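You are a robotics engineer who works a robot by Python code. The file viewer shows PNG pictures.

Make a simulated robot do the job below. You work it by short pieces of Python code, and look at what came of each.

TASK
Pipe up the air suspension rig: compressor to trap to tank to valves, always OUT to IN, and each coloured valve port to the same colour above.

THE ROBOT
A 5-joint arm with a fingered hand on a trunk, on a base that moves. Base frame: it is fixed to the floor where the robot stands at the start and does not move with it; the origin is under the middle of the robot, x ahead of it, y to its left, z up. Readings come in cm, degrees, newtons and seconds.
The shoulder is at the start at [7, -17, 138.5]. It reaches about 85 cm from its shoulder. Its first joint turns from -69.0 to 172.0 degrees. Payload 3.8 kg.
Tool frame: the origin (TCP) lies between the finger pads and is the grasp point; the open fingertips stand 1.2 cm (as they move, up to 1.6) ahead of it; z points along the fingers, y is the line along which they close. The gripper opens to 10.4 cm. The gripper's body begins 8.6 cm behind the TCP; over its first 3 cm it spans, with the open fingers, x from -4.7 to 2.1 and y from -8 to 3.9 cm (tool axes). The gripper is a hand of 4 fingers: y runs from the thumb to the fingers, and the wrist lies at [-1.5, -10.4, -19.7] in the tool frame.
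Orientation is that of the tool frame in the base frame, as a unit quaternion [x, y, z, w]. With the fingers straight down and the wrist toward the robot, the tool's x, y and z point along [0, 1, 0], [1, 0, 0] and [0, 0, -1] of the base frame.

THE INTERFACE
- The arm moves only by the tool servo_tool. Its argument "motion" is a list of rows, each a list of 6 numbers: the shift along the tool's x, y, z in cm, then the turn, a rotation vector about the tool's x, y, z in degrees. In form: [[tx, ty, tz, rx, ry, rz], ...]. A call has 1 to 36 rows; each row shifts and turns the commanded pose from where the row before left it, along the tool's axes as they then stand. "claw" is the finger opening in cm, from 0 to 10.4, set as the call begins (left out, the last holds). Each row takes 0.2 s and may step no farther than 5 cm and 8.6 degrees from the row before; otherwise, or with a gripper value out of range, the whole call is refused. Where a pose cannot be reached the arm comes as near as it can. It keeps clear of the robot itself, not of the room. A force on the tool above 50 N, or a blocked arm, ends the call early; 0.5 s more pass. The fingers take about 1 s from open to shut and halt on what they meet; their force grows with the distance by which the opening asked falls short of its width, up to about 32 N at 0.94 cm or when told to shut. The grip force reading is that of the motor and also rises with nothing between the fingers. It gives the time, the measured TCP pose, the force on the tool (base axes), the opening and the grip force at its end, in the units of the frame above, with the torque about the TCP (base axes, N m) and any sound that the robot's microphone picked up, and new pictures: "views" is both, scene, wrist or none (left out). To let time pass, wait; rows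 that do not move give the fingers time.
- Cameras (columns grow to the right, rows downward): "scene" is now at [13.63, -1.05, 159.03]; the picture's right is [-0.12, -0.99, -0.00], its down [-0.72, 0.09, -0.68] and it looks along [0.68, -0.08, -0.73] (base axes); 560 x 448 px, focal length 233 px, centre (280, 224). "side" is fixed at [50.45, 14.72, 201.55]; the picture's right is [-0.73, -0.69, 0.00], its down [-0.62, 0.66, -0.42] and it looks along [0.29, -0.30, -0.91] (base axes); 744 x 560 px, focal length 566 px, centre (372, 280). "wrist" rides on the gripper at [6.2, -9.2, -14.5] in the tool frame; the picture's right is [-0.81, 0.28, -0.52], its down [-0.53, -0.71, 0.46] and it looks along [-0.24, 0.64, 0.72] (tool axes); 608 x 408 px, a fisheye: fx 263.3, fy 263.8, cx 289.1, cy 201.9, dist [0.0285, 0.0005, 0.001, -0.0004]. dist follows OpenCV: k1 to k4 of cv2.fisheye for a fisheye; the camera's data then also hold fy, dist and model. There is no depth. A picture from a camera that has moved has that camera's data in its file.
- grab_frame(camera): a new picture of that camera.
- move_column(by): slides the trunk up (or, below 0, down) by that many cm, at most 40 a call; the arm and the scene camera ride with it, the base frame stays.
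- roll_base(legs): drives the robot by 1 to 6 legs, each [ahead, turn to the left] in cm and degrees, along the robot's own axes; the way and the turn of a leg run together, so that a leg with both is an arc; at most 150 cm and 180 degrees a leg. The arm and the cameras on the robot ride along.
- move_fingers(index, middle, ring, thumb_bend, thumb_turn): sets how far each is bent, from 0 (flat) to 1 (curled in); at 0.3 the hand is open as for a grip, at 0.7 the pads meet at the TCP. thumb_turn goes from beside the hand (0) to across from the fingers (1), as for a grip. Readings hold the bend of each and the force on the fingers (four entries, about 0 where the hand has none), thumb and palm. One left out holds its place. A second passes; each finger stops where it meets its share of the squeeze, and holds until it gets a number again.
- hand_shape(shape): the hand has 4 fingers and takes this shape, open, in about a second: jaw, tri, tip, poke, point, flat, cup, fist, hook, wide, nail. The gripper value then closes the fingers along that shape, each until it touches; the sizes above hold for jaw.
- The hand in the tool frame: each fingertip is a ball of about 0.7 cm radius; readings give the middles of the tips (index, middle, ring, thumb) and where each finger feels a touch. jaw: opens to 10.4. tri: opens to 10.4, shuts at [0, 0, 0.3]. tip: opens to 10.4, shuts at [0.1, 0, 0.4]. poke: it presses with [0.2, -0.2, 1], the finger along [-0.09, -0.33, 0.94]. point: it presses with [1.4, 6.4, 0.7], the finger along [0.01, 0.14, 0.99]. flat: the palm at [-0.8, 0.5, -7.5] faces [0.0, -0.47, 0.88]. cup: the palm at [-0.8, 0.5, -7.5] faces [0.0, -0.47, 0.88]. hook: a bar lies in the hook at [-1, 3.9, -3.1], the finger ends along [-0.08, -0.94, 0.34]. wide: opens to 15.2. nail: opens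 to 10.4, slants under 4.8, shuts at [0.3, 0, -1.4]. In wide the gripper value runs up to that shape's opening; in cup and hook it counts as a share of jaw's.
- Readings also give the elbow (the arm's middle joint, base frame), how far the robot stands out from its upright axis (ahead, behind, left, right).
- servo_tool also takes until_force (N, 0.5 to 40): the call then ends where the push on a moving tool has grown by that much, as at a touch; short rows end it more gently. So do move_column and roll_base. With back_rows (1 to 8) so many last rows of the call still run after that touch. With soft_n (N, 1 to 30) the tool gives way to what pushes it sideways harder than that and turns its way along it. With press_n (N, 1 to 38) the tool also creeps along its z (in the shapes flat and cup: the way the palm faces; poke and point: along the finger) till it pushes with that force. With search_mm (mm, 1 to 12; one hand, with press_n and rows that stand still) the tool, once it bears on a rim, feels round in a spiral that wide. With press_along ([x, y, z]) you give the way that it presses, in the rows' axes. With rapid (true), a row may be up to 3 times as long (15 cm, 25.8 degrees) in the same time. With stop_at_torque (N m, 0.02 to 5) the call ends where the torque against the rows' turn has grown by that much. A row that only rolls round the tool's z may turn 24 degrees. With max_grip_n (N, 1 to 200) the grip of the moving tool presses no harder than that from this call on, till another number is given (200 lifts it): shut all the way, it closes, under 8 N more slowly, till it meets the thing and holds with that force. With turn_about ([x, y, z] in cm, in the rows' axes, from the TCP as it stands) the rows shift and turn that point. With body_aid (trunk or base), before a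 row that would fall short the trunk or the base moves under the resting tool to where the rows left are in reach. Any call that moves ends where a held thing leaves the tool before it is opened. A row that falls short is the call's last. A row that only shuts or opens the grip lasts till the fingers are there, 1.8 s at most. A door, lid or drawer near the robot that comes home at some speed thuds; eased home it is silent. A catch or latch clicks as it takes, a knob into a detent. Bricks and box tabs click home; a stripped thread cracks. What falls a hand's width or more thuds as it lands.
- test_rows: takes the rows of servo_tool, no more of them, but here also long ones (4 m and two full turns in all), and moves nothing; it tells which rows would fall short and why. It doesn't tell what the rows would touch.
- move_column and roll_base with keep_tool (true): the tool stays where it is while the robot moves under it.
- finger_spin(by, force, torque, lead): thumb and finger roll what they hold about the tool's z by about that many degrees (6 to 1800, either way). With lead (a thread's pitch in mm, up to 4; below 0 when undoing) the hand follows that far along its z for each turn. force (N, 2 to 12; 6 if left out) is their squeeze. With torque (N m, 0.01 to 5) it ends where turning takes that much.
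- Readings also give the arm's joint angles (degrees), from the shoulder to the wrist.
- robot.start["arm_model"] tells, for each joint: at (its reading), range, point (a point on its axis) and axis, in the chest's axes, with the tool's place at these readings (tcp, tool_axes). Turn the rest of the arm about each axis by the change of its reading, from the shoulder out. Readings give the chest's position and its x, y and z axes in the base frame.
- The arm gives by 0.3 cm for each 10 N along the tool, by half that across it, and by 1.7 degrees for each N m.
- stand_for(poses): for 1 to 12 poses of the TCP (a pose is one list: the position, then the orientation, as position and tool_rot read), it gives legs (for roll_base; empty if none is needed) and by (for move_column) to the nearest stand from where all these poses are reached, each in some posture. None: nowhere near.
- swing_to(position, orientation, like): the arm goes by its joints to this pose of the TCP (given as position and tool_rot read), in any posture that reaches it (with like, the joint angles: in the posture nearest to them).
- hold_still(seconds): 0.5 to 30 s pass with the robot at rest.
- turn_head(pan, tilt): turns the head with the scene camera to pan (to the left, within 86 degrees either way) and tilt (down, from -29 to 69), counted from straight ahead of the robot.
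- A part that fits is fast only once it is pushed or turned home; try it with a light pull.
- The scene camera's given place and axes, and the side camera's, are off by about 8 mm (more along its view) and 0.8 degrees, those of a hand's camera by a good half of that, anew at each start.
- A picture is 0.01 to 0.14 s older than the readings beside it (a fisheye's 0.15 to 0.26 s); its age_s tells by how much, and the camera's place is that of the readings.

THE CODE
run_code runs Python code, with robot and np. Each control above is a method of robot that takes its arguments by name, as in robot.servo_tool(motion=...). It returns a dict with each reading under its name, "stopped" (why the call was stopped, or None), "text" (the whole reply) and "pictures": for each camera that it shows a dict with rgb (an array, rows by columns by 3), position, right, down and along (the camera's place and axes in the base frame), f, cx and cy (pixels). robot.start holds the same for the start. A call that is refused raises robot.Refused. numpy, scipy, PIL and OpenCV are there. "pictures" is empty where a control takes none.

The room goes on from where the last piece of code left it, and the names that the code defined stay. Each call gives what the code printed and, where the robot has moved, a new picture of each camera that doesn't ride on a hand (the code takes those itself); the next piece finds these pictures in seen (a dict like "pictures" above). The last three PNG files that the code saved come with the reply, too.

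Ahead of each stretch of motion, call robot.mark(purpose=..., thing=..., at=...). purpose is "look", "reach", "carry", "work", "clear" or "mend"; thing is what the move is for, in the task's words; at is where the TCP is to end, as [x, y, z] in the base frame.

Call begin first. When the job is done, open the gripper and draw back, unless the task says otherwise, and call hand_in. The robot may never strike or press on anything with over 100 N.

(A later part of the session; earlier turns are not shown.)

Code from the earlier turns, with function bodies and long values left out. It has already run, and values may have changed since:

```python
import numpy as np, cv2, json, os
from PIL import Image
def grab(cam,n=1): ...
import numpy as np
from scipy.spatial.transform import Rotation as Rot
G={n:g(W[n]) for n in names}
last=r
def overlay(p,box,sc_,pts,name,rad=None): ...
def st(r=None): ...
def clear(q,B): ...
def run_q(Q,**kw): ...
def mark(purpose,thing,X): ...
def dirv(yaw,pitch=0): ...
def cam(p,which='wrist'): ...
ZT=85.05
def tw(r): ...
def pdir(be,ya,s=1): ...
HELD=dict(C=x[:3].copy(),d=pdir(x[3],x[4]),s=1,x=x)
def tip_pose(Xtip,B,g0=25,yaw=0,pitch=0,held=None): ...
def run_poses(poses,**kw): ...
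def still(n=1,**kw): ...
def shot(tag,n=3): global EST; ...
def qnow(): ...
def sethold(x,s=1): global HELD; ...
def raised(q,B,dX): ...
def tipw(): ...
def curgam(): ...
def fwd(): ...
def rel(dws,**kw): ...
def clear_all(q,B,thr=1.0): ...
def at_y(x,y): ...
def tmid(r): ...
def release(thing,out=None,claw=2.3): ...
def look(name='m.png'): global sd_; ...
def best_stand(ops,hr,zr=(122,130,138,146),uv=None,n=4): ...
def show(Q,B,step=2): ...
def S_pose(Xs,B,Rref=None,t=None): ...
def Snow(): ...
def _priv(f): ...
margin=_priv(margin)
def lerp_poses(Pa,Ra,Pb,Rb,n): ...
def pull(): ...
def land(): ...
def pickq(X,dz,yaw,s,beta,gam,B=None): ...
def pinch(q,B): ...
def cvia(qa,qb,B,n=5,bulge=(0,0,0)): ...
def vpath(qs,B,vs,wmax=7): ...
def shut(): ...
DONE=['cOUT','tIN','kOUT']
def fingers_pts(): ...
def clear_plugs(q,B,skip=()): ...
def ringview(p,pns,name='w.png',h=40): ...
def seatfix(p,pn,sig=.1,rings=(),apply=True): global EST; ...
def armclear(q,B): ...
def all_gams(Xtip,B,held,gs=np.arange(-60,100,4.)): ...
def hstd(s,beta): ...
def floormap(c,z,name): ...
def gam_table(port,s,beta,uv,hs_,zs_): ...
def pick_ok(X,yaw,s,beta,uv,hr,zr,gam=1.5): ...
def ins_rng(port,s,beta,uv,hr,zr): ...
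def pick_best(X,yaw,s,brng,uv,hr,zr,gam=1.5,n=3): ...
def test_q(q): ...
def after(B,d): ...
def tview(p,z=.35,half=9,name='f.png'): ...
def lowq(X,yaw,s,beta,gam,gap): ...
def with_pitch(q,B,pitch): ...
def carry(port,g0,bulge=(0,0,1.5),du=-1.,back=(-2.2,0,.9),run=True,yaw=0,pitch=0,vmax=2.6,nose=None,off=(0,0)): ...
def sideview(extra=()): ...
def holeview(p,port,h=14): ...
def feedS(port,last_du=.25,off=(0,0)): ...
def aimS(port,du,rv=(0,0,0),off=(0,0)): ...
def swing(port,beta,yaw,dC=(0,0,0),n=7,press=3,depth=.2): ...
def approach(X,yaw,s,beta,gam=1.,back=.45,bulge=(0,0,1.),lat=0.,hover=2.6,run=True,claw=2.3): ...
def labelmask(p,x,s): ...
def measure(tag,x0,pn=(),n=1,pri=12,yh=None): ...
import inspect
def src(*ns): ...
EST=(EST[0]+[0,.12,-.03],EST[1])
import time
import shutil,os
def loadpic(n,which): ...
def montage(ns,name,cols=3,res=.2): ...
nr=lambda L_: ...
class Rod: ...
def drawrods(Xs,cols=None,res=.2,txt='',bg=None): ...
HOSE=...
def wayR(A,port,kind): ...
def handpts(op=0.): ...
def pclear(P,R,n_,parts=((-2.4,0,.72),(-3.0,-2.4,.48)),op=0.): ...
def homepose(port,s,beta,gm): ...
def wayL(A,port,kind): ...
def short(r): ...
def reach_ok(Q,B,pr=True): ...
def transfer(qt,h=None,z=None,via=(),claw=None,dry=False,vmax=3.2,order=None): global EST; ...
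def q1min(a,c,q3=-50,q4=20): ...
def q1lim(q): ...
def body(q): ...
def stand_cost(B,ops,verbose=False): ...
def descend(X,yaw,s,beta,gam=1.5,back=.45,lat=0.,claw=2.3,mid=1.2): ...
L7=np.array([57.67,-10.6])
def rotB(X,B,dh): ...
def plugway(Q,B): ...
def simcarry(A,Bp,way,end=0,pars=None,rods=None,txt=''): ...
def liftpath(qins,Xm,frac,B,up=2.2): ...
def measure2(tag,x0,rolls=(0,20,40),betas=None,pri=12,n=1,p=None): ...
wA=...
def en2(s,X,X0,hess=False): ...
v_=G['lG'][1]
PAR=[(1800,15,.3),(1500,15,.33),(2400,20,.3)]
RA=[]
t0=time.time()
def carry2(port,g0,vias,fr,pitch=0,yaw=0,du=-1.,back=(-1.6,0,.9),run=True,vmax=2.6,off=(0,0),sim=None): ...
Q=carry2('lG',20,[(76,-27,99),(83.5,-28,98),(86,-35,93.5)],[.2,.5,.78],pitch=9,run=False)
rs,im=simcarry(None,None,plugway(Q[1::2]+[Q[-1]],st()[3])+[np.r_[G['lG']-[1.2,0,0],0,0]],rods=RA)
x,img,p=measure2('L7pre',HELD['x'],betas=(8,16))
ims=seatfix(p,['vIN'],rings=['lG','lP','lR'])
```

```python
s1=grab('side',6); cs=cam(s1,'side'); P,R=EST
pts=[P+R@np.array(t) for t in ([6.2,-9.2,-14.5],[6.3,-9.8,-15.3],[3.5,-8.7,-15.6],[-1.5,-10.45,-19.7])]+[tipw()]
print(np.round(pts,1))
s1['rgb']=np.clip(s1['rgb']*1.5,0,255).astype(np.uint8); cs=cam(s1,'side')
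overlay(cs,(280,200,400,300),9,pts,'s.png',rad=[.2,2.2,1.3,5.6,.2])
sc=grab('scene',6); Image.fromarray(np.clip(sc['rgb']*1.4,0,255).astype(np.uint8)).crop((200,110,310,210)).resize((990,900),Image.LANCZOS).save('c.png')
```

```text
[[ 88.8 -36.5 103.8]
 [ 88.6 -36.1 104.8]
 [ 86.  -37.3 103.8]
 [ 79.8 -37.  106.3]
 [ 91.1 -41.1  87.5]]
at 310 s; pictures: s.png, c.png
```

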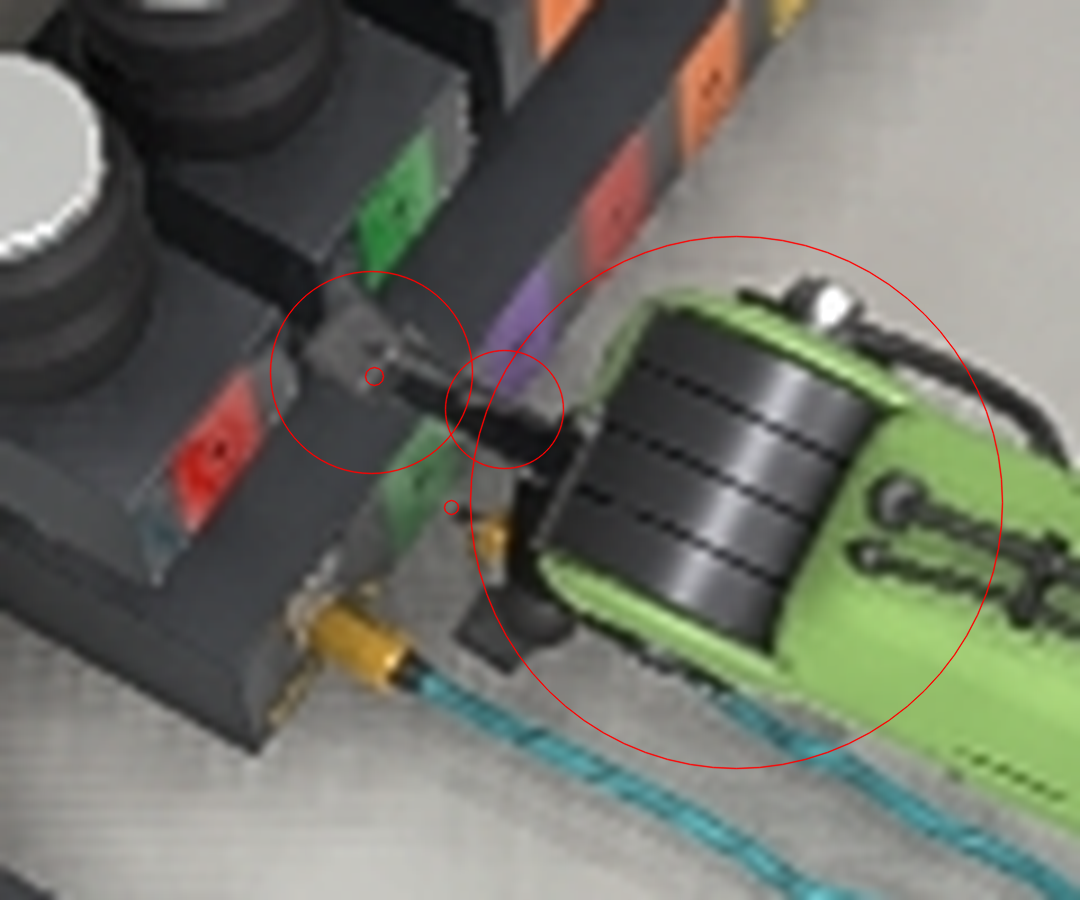

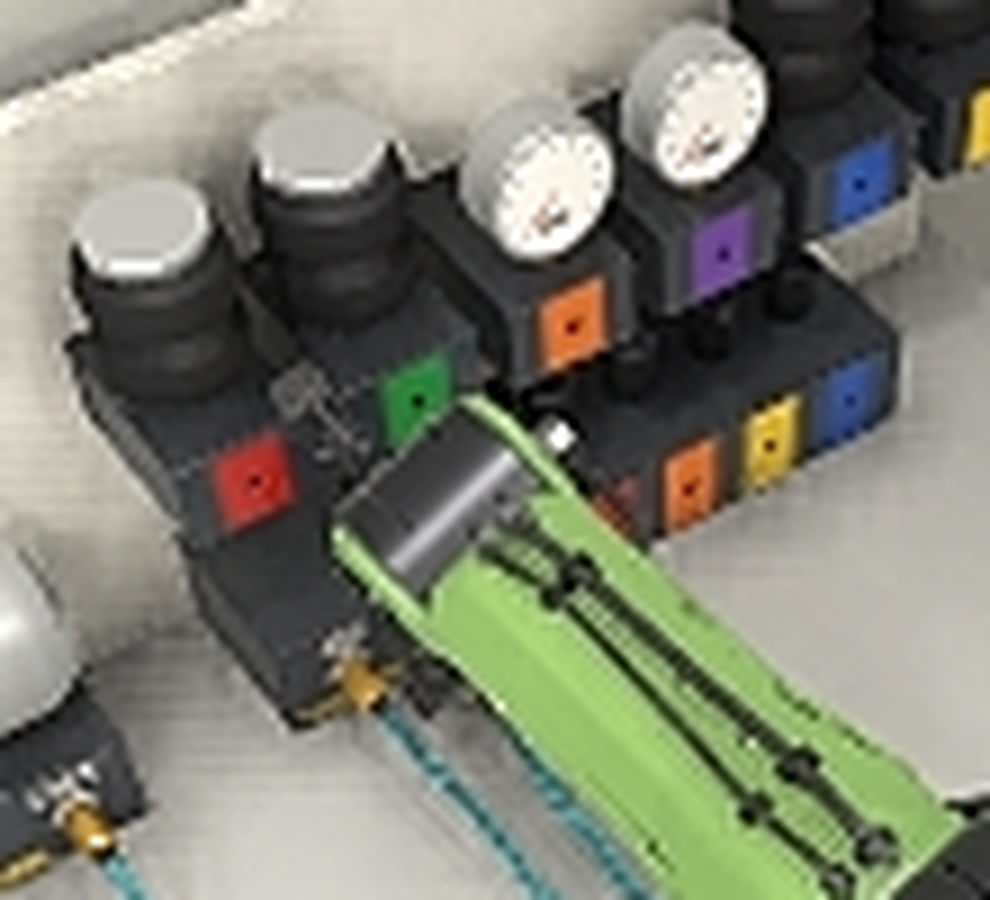

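```python
EST=(EST[0]+[.02,-.02,.1],EST[1]); sethold([.61,-.08,-.91,11,6,0],1); print(Snow()-G['lG'])
mark('work','plug into the green valve port',EST[0]+[2,0,0])
def enter(port,off=(0,0),du_al=-.5,last_du=.3):
    """line the nipple's ball up on the way forward and feed it in till a light touch"""
    B=st()[3]; Sa=Snow(); Ra=EST[1].copy(); T=G[port]+[0,off[0],off[1]]; d0=Sa-T; assert d0[0]<du_al-.1 and np.linalg.norm(d0[1:])<.8,d0
    way=[T+np.r_[d0[0]+(du_al-d0[0])*a,d0[1:]*(1-w)] for a,w in ((.3,.55),(.65,.92),(1,1))]+[T+[u_,0,0] for u_ in np.arange(du_al+.12,last_du,.12)]
    ps=[S_pose(X,B,Ra) for X in way]; assert all(np.linalg.norm(o['x'])<4 for o in ps); print('   clear',clear_all(ps[-1]['q'],B,.8),clear_plugs(ps[-1]['q'],B))
    r=run_poses([(o['P'],o['R']) for o in ps],until_force=2); tw(r); print('   S-port',Snow()-G[port]); return r
r=enter('lG')
x,img,p=measure2('L7in',HELD['x'],rolls=(0,),betas=(11,))
ims=seatfix(p,['vIN']); print(tipw()-G['lG'],Snow()-G['lG'])
Image.fromarray(np.hstack([cv2.resize(img,(400,400)),ims[0],holeview(p,'lG')])).save('h.png')
```

```text
[-1.3   0.21 -0.1 ]
   clear [] (0.83, 'vIN', [0.2, -3.8, -2.2])
t=312.0 stop=stopped in row 9: the force on the tool changed by as much as was asked; the commanded pose now lies on the row's line, as far along as the tool got P=[ 90.09 -41.28  86.09] q=[ 26.   22.9  53.3 -63.3  98.3] B=[ 23.99 -12.01  12.94 140.  ] F=[ 0.8 -2.2 -1.1] w=0.82 gf=17.4 {'touch': [[0.33, 0.47, -0.9], None, None, [0.19, -0.69, -1.22]], "joints allow a turn about the tool's z of": [10.0, -10.0], 'stopped in row 9': "the force on the tool changed by as much as was asked; the commanded pose now lies on the row's line, as far along as the tool got"}
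   err [-0.07 -0.21 -0.22] [-0.02  0.09 -0.12]
   touch w [array([ 90.17, -42.01,  86.87]), None, None, array([ 89.81, -41.01,  87.45])] balls [array([ 90.15, -42.7 ,  87.15]), array([ 89.76, -40.63,  87.87])] ff [16.3, 0.0, 0.0, 0.0, 13.0, 0.0]
   S-port [ 0.15 -0.21 -0.23]
    L7in 0.85 [ 0.54 -0.05 -0.89 10.51  6.39 -1.05] tip [ 2.68  0.19 -0.49]
   tip [ 92.43 -41.62  87.38] S [ 92.19 -41.61  87.35] dir [ 0.99 -0.04  0.13] tmid [ 0.26 -0.11 -1.06]
   seat vIN [ 0.01 -0.16 -0.01] roll -13 cost 2.08
   seatfix [-0.01  0.14  0.01]
[ 0.28 -0.15 -0.22] [ 0.03 -0.14 -0.25]
at 312 s; pictures: scene, side, t.png, h.png
```

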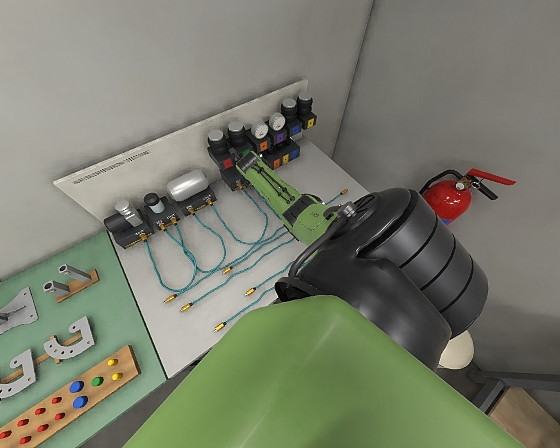

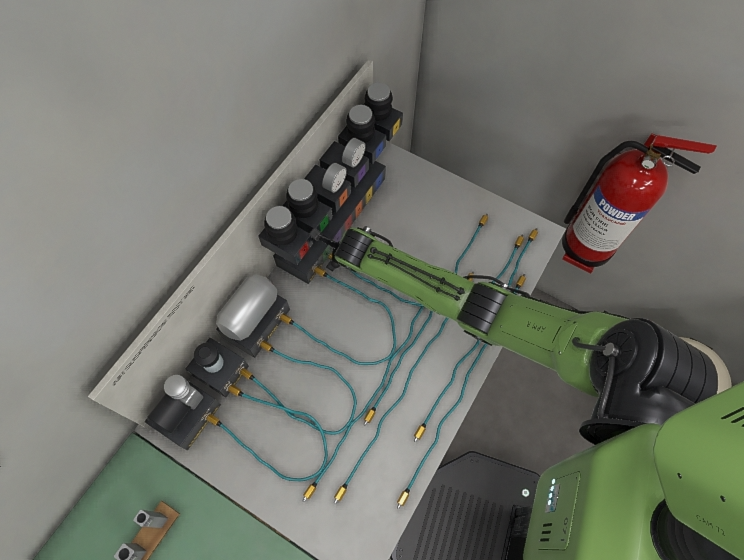

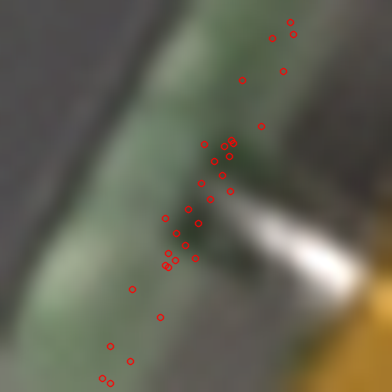

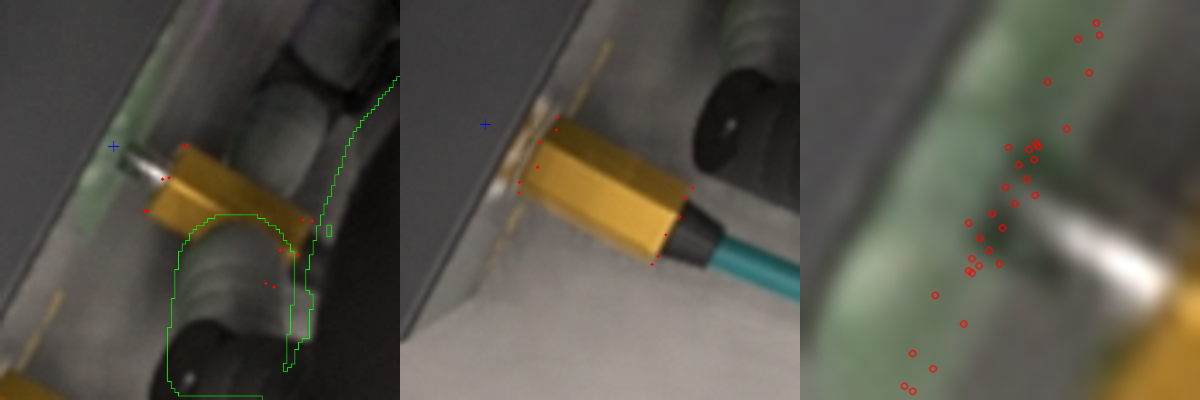

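```python
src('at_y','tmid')
xx=at_y(p,x,-.15) if len(inspect.signature(at_y).parameters)>2 else at_y(x,-.15); sethold(xx,1); print(xx,Snow()-G['lG'])
```

```text
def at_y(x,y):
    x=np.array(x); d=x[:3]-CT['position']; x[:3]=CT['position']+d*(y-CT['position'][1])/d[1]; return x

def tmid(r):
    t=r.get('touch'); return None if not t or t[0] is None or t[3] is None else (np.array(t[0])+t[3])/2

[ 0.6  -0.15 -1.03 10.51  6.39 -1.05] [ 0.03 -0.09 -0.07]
at 312 s; pictures: none, as the robot has not moved
```

```python
EST=(EST[0]+[0,.09,.07],EST[1])
r,x=swing('lG',22.5,3,n=6,press=3,depth=.4)
x,img,p=measure2('L7sw',x,rolls=(0,),betas=(22,))
ims=seatfix(p,['vIN']); t=tmid(last); x=at_y(x,t[1]-.03); sethold(x,1); print(x,tipw()-G['lG'],EST[1]@HELD['d'])
Image.fromarray(np.hstack([cv2.resize(img,(400,400)),ims[0],holeview(p,'lG')])).save('h.png')
```

```text
swing C [ 0.59 -0.15 -0.96] gam 18.7 dP [ 0.16 -0.05  0.32] rot [ 1.8 -2.7 -4.6] home [] (0.89, 'vIN', [0.2, -3.8, -2.2])
t=314.0 stop=None P=[ 90.21 -41.02  86.25] q=[ 25.1  22.8  54.5 -63.1 104. ] B=[ 24.   -12.    12.95 140.  ] F=[-1.9  0.7 -5.8] w=0.74 gf=31.5 {'touch': [[0.35, 0.52, -0.9], None, None, [0.38, -0.66, -1.12]], "joints allow a turn about the tool's z of": [0.0, -30.0]}
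   err [ 0.02  0.11 -0.25] [0.06 0.41 0.18]
   touch w [array([ 90.22, -41.82,  87.  ]), None, None, array([ 90.1 , -40.78,  87.58])] balls [array([ 90.03, -42.5 ,  87.27]), array([ 89.85, -40.4 ,  88.03])] ff [27.2, 0.1, 0.1, 0.0, 26.3, 0.0]
    L7sw 0.83 [ 0.54 -0.03 -0.83 12.77  3.   -0.38] tip [ 2.67  0.09 -0.35]
   tip [ 92.5  -41.46  87.5 ] S [ 92.25 -41.44  87.47] dir [ 0.99 -0.05  0.15] tmid [ 0.36 -0.07 -1.01]
   seat vIN [ 0.01 -0.    0.  ] roll -9 cost 1.72
   seatfix [-0.01  0.   -0.  ]
[ 0.59 -0.1  -0.94 12.77  3.   -0.38] [ 0.34 -0.09  0.04] [ 0.99 -0.05  0.15]
at 314 s; pictures: scene, side, t.png, h.png
```

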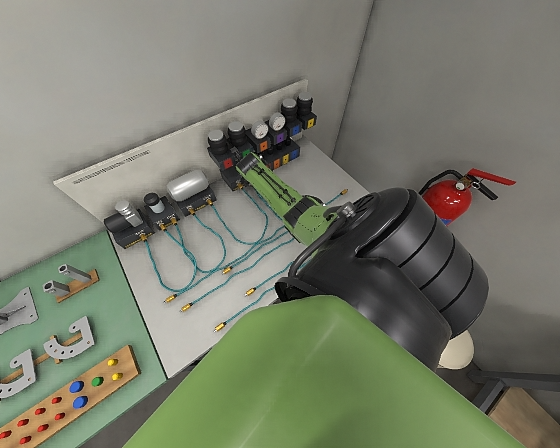

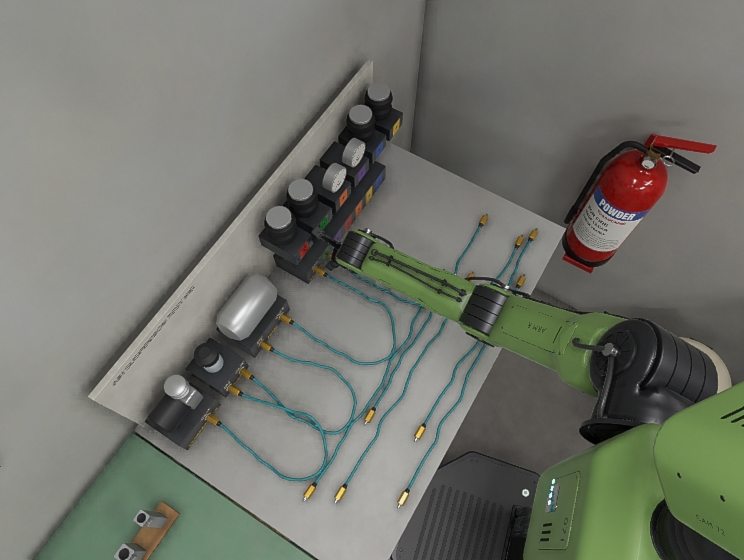

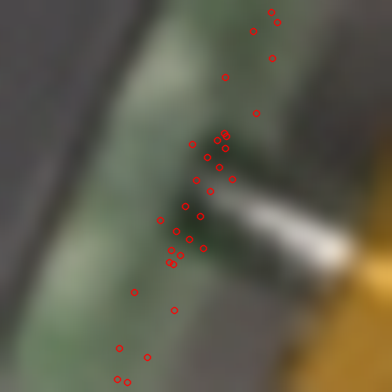

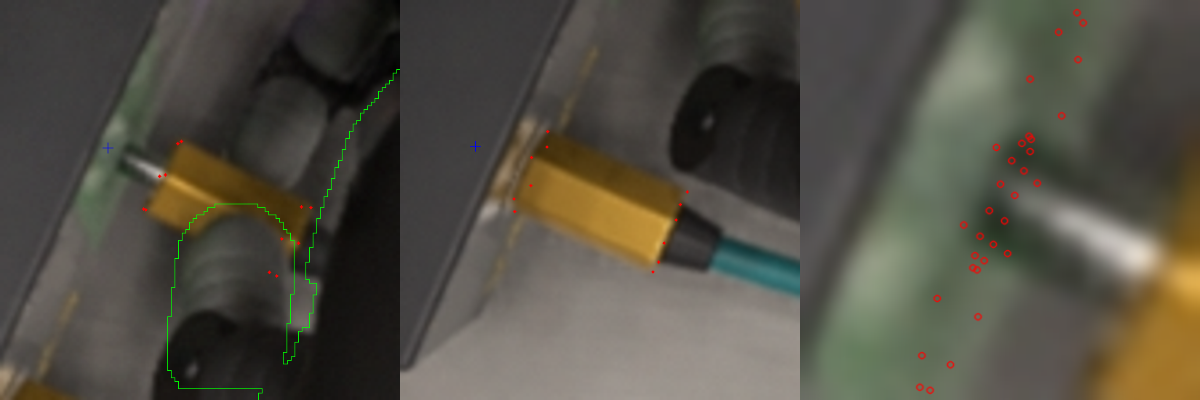

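```python
def swing(port,beta,yaw,dC=(0,0,0),n=6,press=3,depth=.2,off=(0,0),pre=2,**kw):
    B=st()[3]; s=HELD['s']; M=tmid(last); a=np.radians(beta-HELD['x'][3]); v=HELD['C']-M
    Rm=Rot.from_rotvec([0,-s*a,0]).as_matrix(); hT=dict(C=M+Rm@v+np.array(dC),d=pdir(beta,yaw,s),s=s)
    oT=tip_pose(G[port]+[depth,off[0],off[1]],B,curgam(),held=hT); oe=tip_pose(G[port]+[1,0,0],B,curgam(),held=hT)
    print('   swing C',hT['C'],'gam',round(oT['gam'],1),'dP',oT['P']-EST[0],'rot',np.degrees(Rot.from_matrix(oT['R']@EST[1].T).as_rotvec()).round(1),'home',clear_all(oe['q'],B,.8),clear_plugs(oe['q'],B))
    r=run_poses([EST]*pre+lerp_poses(*EST,oT['P'],oT['R'],n)+[(oT['P'],oT['R'])],press_n=press,press_along=fwd(),**kw); tw(r); return r,np.r_[hT['C'],beta,yaw,HELD['x'][5]]
def check_in(port,x0,seats,tag='in',rings=()):
    x,img,p=measure2(tag,x0,rolls=(x0[5],)); ims=seatfix(p,seats,rings=rings); t=tmid(last)
    if t is not None: x=at_y(x,.5*(t[1]-.03)+.5*min(x[1],t[1]+.05)); sethold(x,HELD['s'])
    print('   hold',x,'tip-port',tipw()-G[port],'S',Snow()-G[port],'dir',EST[1]@HELD['d'])
    Image.fromarray(np.hstack([cv2.resize(img,(400,400))]+ims[:1]+[holeview(p,port)])).save('h.png'); os.remove('/tmp/t.png'); return x
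r,x=swing('lG',22.5,3,n=4,press=3,depth=.4,off=(-.03,-.03),max_grip_n=12)
x=check_in('lG',x,['vIN'])
```

```text
swing C [ 0.57 -0.1  -0.91] gam 18.6 dP [ 0.04 -0.07  0.3 ] rot [-0.1 -0.4 -0.2] home [] (0.93, 'vIN', [0.2, -3.8, -2.2])
t=315.9 stop=None P=[ 90.36 -41.34  86.6 ] q=[ 24.6  23.1  55.7 -63.1 104.8] B=[ 23.98 -12.04  12.94 140.  ] F=[-2.7 -1.1 -2.8] w=0.85 gf=11.9 {'touch': [[0.61, 0.59, -1.01], None, None, [0.13, -0.86, -1.09]], "joints allow a turn about the tool's z of": [0.0, -30.0]}
   err [ 0.19 -0.21  0.06] [-0.06 -0.61 -0.12]
   touch w [array([ 90.56, -42.26,  87.52]), None, None, array([ 90.01, -40.88,  87.87])] balls [array([ 90.16, -42.81,  87.62]), array([ 89.96, -40.63,  88.35])] ff [12.1, 0.1, 0.0, 0.0, 8.0, 0.1]
    in 0.9 [ 0.38 -0.13 -0.8  26.62  7.09  0.05] tip [2.32 0.14 0.17]
   tip [ 92.51 -41.6   87.27] S [ 92.26 -41.59  87.29] dir [ 1.   -0.05 -0.08] tmid [ 0.37 -0.14 -1.05]
   seat vIN [ 0.03 -0.1  -0.01] roll -13 cost 1.86
   seatfix [-0.02  0.08  0.01]
   hold [ 0.39 -0.15 -0.83 26.62  7.09  0.05] tip-port [ 0.34 -0.17 -0.29] S [ 0.1  -0.16 -0.27] dir [ 1.   -0.05 -0.08]
at 316 s; pictures: scene, side, h.png
```

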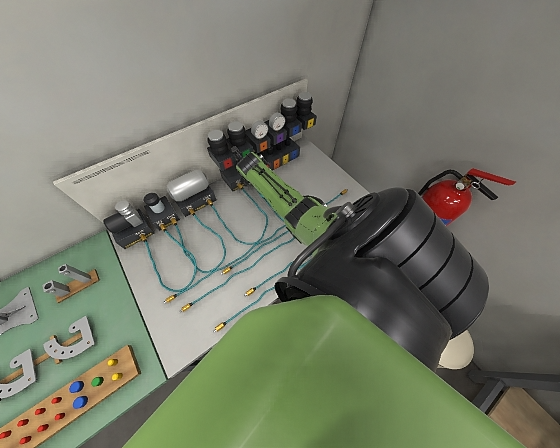

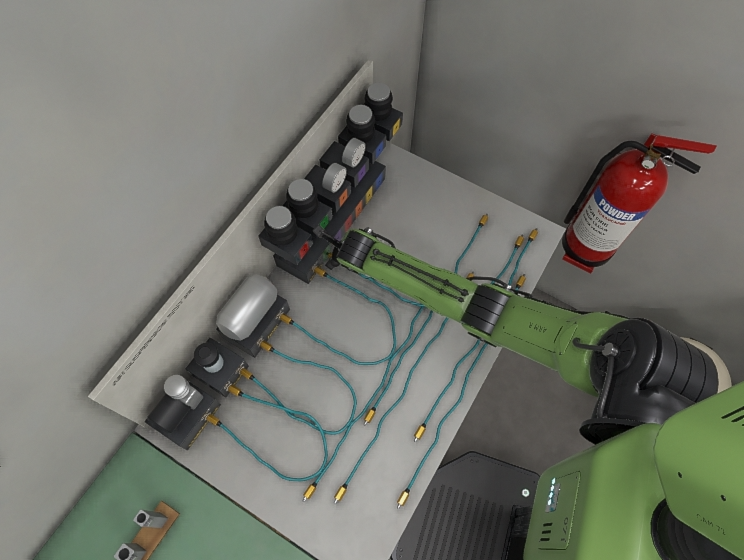

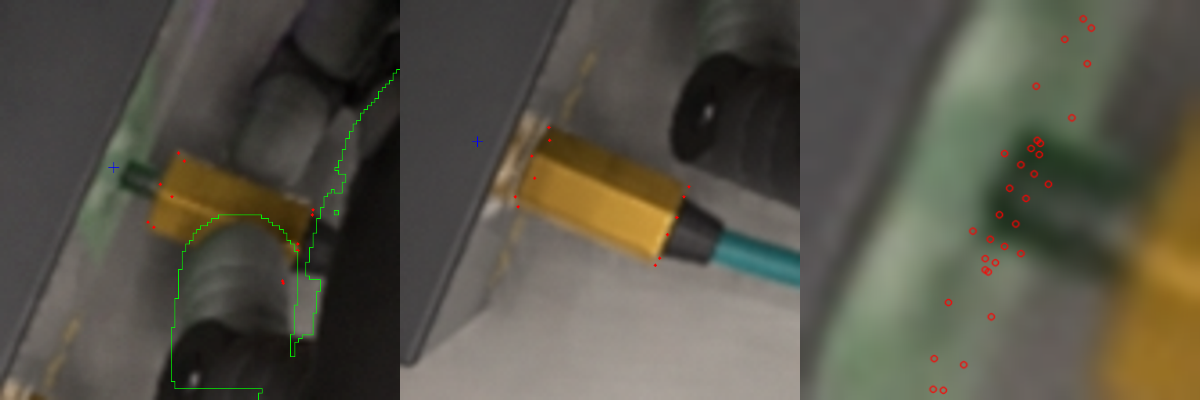

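```python
def home(n=17,shift=(0,0,0),rows=9,**kw):
    r=rel([np.array(shift)/2]*2+[[0,0,0]]*(rows-2),press_n=n,press_along=fwd(),**kw); tw(r); return r
r=still(4,press_n=4,press_along=fwd(),max_grip_n=200); tw(r)
print(tipw()-G['lG'])
if r['grasp_force']>20: r=home(17,(0,0,-.08),10); print(r.get('heard'), tipw()-G['lG'])
```

```text
t=316.9 stop=None P=[ 90.39 -41.38  86.63] q=[ 24.8  23.1  55.5 -63.  104.7] B=[ 23.94 -12.02  12.94 140.  ] F=[-4.6 -1.3 -3.4] w=0.71 gf=32.5 {'mean force': [-2.79, -1.85, -3.62], 'touch': [[0.52, 0.63, -0.75], None, None, [0.45, -0.82, -0.88]], "joints allow a turn about the tool's z of": [0.0, -30.0]}
   touch w [array([ 90.61, -42.25,  87.28]), None, None, array([ 90.41, -40.91,  87.83])] balls [array([ 90.29, -42.78,  87.73]), array([ 90.01, -40.6 ,  88.35])] ff [28.9, 0.0, 0.0, 0.0, 24.9, 0.1]
[ 0.45 -0.29 -0.23]
t=319.1 stop=None P=[ 91.08 -41.27  86.64] q=[ 27.8  22.8  50.4 -61.2 103.4] B=[ 23.68 -11.95  12.93 139.98] F=[-16.6   0.6  -0.5] w=0.63 gf=31.5 {'mean force': [-12.37, -2.18, -1.7], 'touch': [[0.22, 0.52, -0.85], None, None, [0.39, -0.85, -0.83]], "joints allow a turn about the tool's z of": [10.0, 0.0], 'heard': 'snap'}
   touch w [array([ 90.99, -42.05,  87.29]), None, None, array([ 91.08, -40.76,  87.78])] balls [array([ 90.88, -42.67,  87.65]), array([ 90.58, -40.45,  88.31])] ff [29.5, 0.0, 0.0, 0.1, 27.9, 0.0]
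snap [ 1.15 -0.19 -0.24]
at 319 s; pictures: scene, side
```

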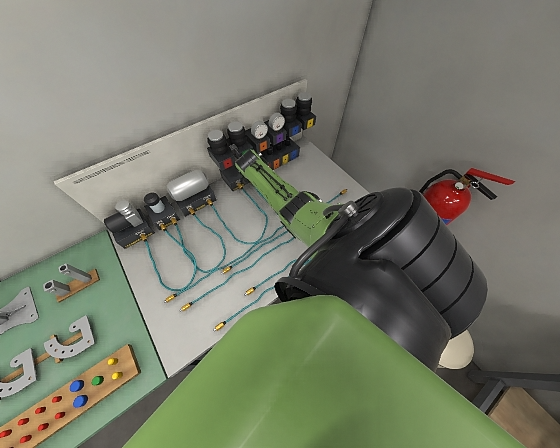

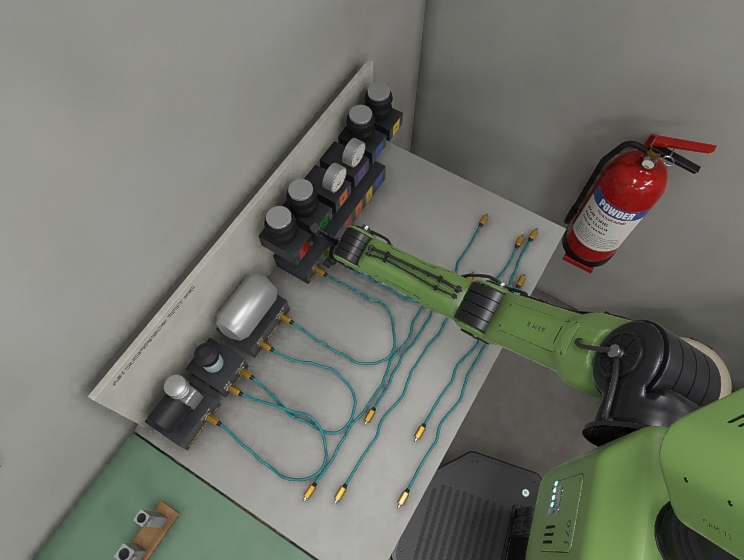

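```python
r=pull(); tw(r)
R7=np.array([56.32,-68.34])
for be in (38,44):
    ops=[('pick',R7+[2.,0],-84,-1,be)]; bs=best_stand(ops,range(-50,5,5),(114,118,122,126,130,136),n=5); print(be,bs)
    ops.append(('ins','uG',-1,42,35,56)); bs=best_stand(ops,range(-35,5,3),(114,118,122,126,130),n=4); print(bs); stand_cost((24,-12,bs[0][1],bs[0][2]),ops,True)
```

```text
t=320.7 stop=None P=[ 90.85 -41.2   86.81] q=[ 25.3  23.   54.9 -62.7 104.2] B=[ 24.18 -12.01  12.95 139.86] F=[ 3.5  2.  -4.4] w=0.41 gf=32.3 {'mean force': [0.85, 2.22, -4.91], 'touch': [[0.61, 0.6, -0.65], None, None, [0.58, -0.85, -0.87]], "joints allow a turn about the tool's z of": [0.0, -30.0]}
   pull: moved -0.23 F [ 1.3  2.  -4.9]
   touch w [array([ 91.2 , -42.02,  87.42]), None, None, array([ 91.  , -40.71,  88.06])] balls [array([ 90.67, -42.5 ,  87.69]), array([ 90.6 , -40.55,  88.62])] ff [27.4, 0.0, 0.0, 0.0, 28.0, 0.0]
38 [(0.4, -5, 136), (1.4, -5, 130), (2.2, -5, 126), (2.4, 0, 136), (2.5, -50, 114)]
[(1.4, -5, 130), (2.2, -5, 126), (2.5, -2, 130), (6.3, -8, 130)]
  pick [ 58.3 -68.3] True [-0.2 -0.3  2.4] [-28.  60. 100. -37.  21.] 15.6 body 60.3
  ins uG 52.7 [  39.    3.   81.  -87. -127.] [(7, 11, 0.73), (8, 11, 1.24)] 13.5 body 18.3
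44 [(0.2, -15, 136), (0.2, -10, 130), (0.2, -10, 136), (0.9, -20, 136), (1.6, -45, 114)]
[(0.1, -8, 130), (0.4, -8, 126), (0.5, -11, 130), (1.5, -14, 130)]
  pick [ 58.3 -68.3] True [ 0.1  0.  -0.3] [-21.  53. 100. -39.   8.] 14.4 body 56.1
  ins uG 50.7 [  41.    0.   78.  -87. -128.] [(7, 11, 0.73), (8, 11, 1.24)] 14.2 body 15.3
at 321 s; pictures: scene, side
```

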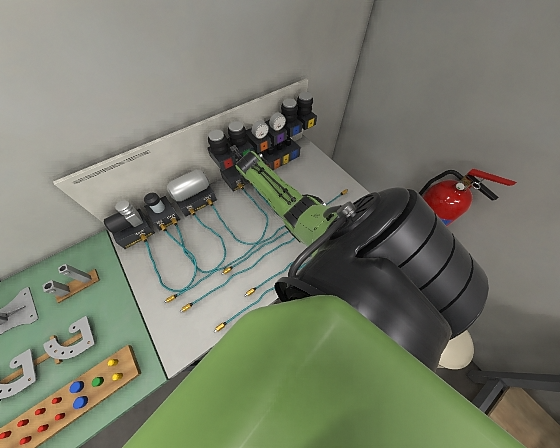

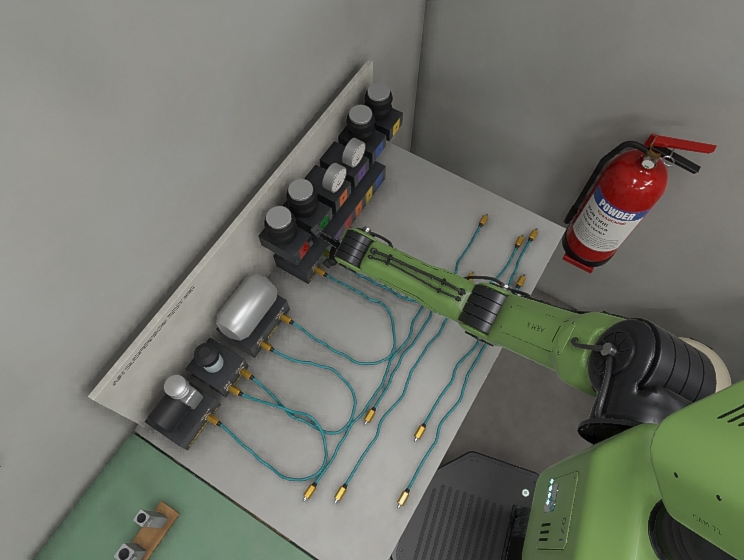

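```python
DONE.append('lG')
r=release('plug in the green valve port',out=[-4.5,.3,5.],claw=2.1); tw(r); assert not short(r)
ops=[('pick',R7+[2.,0],-84,-1,44),('ins','uG',-1,42,35,56)]
for h_ in (-22,-18,-14,-10): print(h_,stand_cost((24,-12,h_,140),ops,True))
p=shot('after lG',2); ims=seatfix(p,['vIN','lG'],apply=False); Image.fromarray(np.hstack(ims)).save('h.png'); look()
```

```text
t=323.5 stop=None P=[ 90.8  -41.05  86.63] q=[ 25.6  22.9  54.6 -62.6 103.9] B=[ 23.94 -12.04  12.95 139.98] F=[ 0.3 -0.3 -0.8] w=2.13 gf=0.1 {'mean force': [0.31, -0.54, -0.92], "joints allow a turn about the tool's z of": [10.0, -30.0]}
rows 8 minclear (0.95, 2, 9) at 0 margin 36.5
 tcp [[90.6, -41.3, 87.2], [90.2, -41.6, 87.9], [89.5, -41.8, 88.8], [88.7, -41.8, 89.7], [87.9, -41.6, 90.5], [87.1, -41.3, 91.2], [86.6, -41.1, 91.6], [86.4, -41.0, 91.8]] [ 86.37 -40.97  91.79]
t=326.2 stop=None P=[ 85.94 -41.27  91.65] q=[ 14.   26.2  80.9 -79.  108.9] B=[ 23.94 -12.03  12.94 139.98] F=[-0.4  0.3  0.5] w=2.13 gf=0.0 {"joints allow a turn about the tool's z of": [0.0, -10.0]}
   err [-0.43 -0.3  -0.14] [-0.37  0.09 -0.27]
   touch w [] balls [array([ 85.6 , -43.36,  92.47]), array([ 85.53, -39.82,  93.54])] ff [0.0, 0.0, 0.1, 0.0, 0.1, 0.0]
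  pick [ 58.3 -68.3] True [-1.9  0.   0.8] [  3.  22.  74. -26. -33.] 13.6 body 31.5
  ins uG 44.1 [  46.  -13.   47.  -63. -133.] [(7, 11, 0.73), (8, 11, 1.29)] 19.1 body 3.1
-22 0.916650156642441
  pick [ 58.3 -68.3] True [-0.9 -0.   0.4] [ -1.  26.  76. -26. -27.] 14.0 body 36.2
  ins uG 45.7 [  43.   -9.   54.  -65. -132.] [(7, 11, 0.73), (8, 11, 1.27)] 18.9 body 6.1
-18 0.1344425950414897
  pick [ 58.3 -68.3] True [ 0.3  0.  -0.2] [ -5.  31.  77. -25. -20.] 14.4 body 41.0
  ins uG 47.5 [  40.   -6.   60.  -67. -131.] [(7, 11, 0.73), (8, 11, 1.26)] 18.8 body 9.3
-14 0.022947794944827203
  pick [ 58.3 -68.3] True [ 1.7  0.1 -1.2] [-10.  36.  78. -23. -12.] 15.0 body 45.9
  ins uG 49.6 [  37.   -2.   64.  -69. -129.] [(7, 11, 0.73), (8, 11, 1.25)] 18.7 body 12.6
-10 0.7216623171311053
   seat vIN [-0.1  -0.32 -0.03] roll 45 cost 1.48
   seat lG [-0.01 -0.21  0.04] roll -36 cost 2.07
   seatfix [0.05 0.24 0.02]
[([91.47, 1.6], 1.0, 87), ([91.43, -5.5], 1.0, 88), ([67.06, 2.6], 87.0, 97), ([66.03, -69.1], 93.0, 52), ([64.87, -15.78], 90.0, 87), ([61.86, -0.28], 91.0, 92), ([56.31, -68.32], 93.0, 57), ([54.56, -18.28], 90.0, 88), ([54.33, -71.61], 88.0, 55), ([51.66, -59.71], 91.0, 36), ([51.16, -5.96], 99.0, 44)]
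at 326 s; pictures: scene, side, h.png, m.png
```

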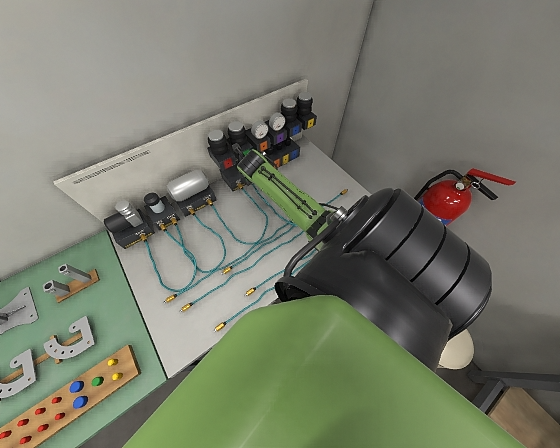

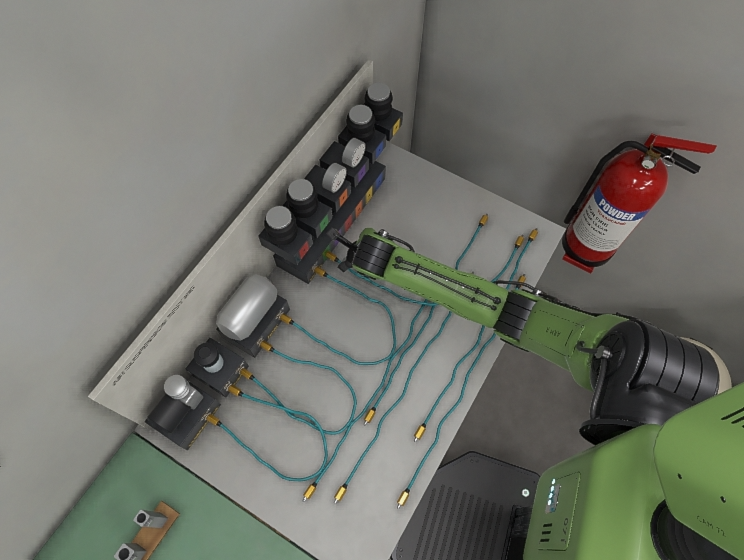

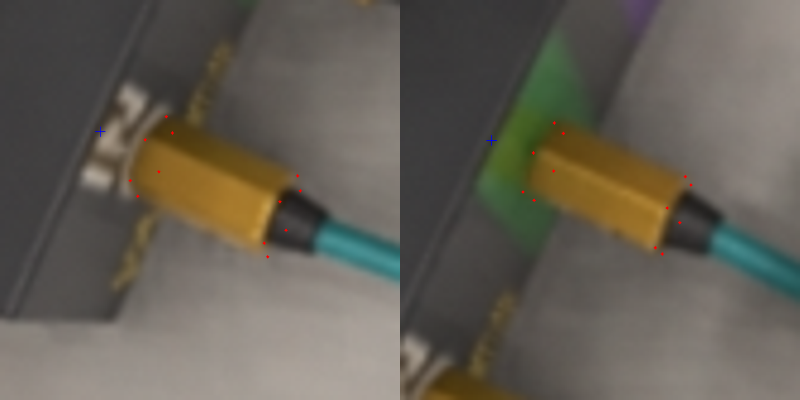

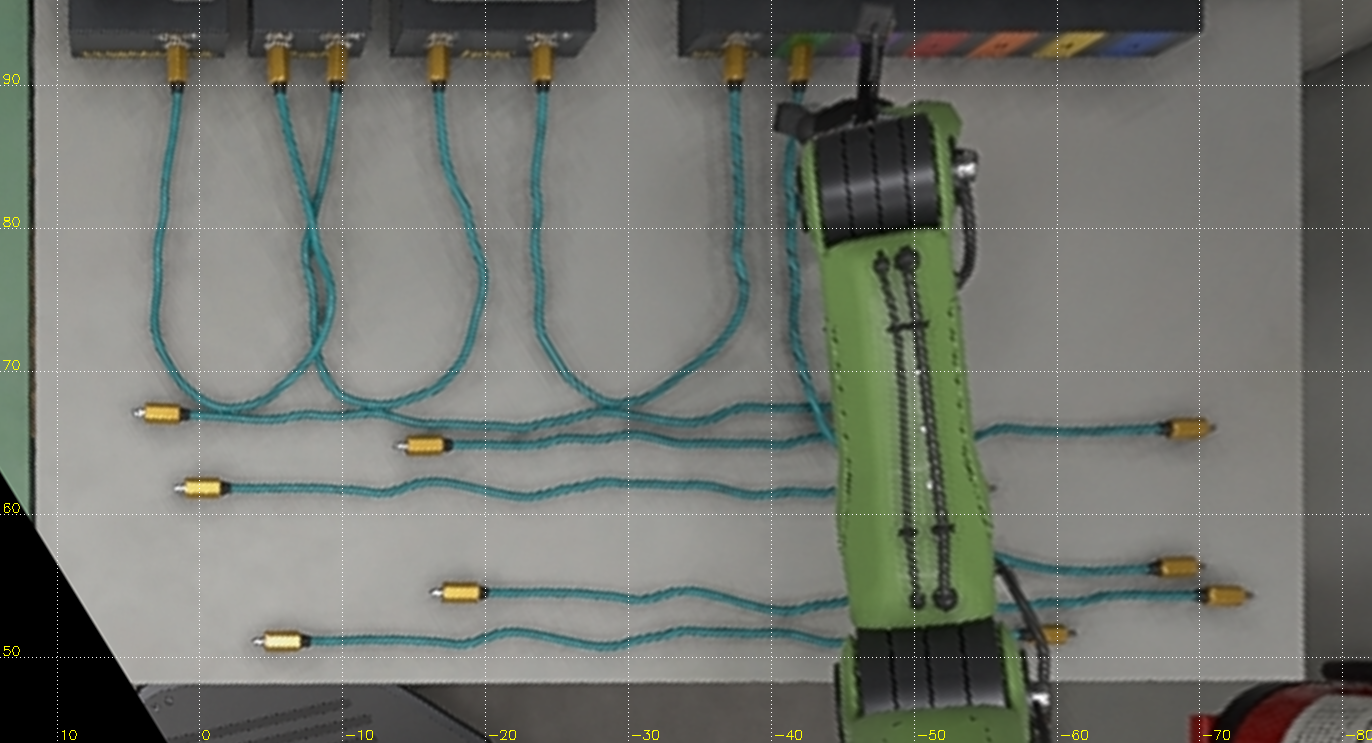

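```python
Bt=np.array([*st()[3][:2],-15.,st()[3][3]]); R7=np.array([56.31,-68.33])
qh=pickq(R7-dirv(-86)[:2]*.45,4.,-86,-1,44,2,Bt)
q0=qnow(); B=st()[3]; via=cvia(q0,qh,B,2,(-1.5,0,1.5))
mark('reach','hose plug for the green port above',np.r_[R7,ZT])
r=transfer(qh,-15,None,via=via,claw=2.3)
p=shot('preR7',2)
Image.fromarray(p['rgb']).resize((1216,816),Image.LANCZOS).save('w.png'); look()
```

```text
pickq [ 56.3 -67.9] 4.0 True [ 0.6  0.  -0.4] [-10.  35.  90. -34. -15.]
arm: rows 23 minclear (4.13, 2, 0) at 22 margin 36.8
 tcp [[85.7, -41.3, 91.7], [84.0, -42.2, 91.8], [82.4, -43.0, 91.8], [81.0, -43.8, 91.7], [80.1, -44.8, 91.2], [79.6, -45.7, 90.5], [79.4, -46.6, 89.7], [79.3, -47.2, 89.0]] [ 79.28 -47.23  88.95]
base -27.9 (4.13, 2, 0)
t=331.3 stop=None P=[ 79.39 -47.13  89.18] q=[-10.1  35.1  90.1 -34.5 -14.2] B=[ 23.93 -12.04  12.94 139.98] F=[-0.1  0.4 -0.1] w=2.3 gf=0.1 {"joints allow a turn about the tool's z of": [0.0, 0.0]}
   err [0.1  0.11 0.23] [ 0.12 -0.05 -0.33]
t=333.2 stop=None P=[ 55.82 -69.35  89.02] q=[-10.1  35.1  90.  -33.9 -14.4] B=[ 23.97 -12.03 -15.65 139.98] F=[-0.8 -0.6  0.7] w=2.3 gf=0.0 
[([91.48, 1.61], 1.0, 88), ([91.43, -5.49], 1.0, 89), ([67.73, -50.82], 90.0, 60), ([67.06, 2.6], 87.0, 97), ([66.03, -69.1], 93.0, 52), ([64.87, -15.79], 91.0, 86), ([61.87, -0.26], 92.0, 93), ([61.8, -53.63], 90.0, 61), ([54.56, -18.28], 90.0, 88), ([51.63, -59.2], 91.0, 58), ([51.16, -5.96], 99.0, 44)]
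at 333 s; pictures: scene, side, w.png, m.png
```

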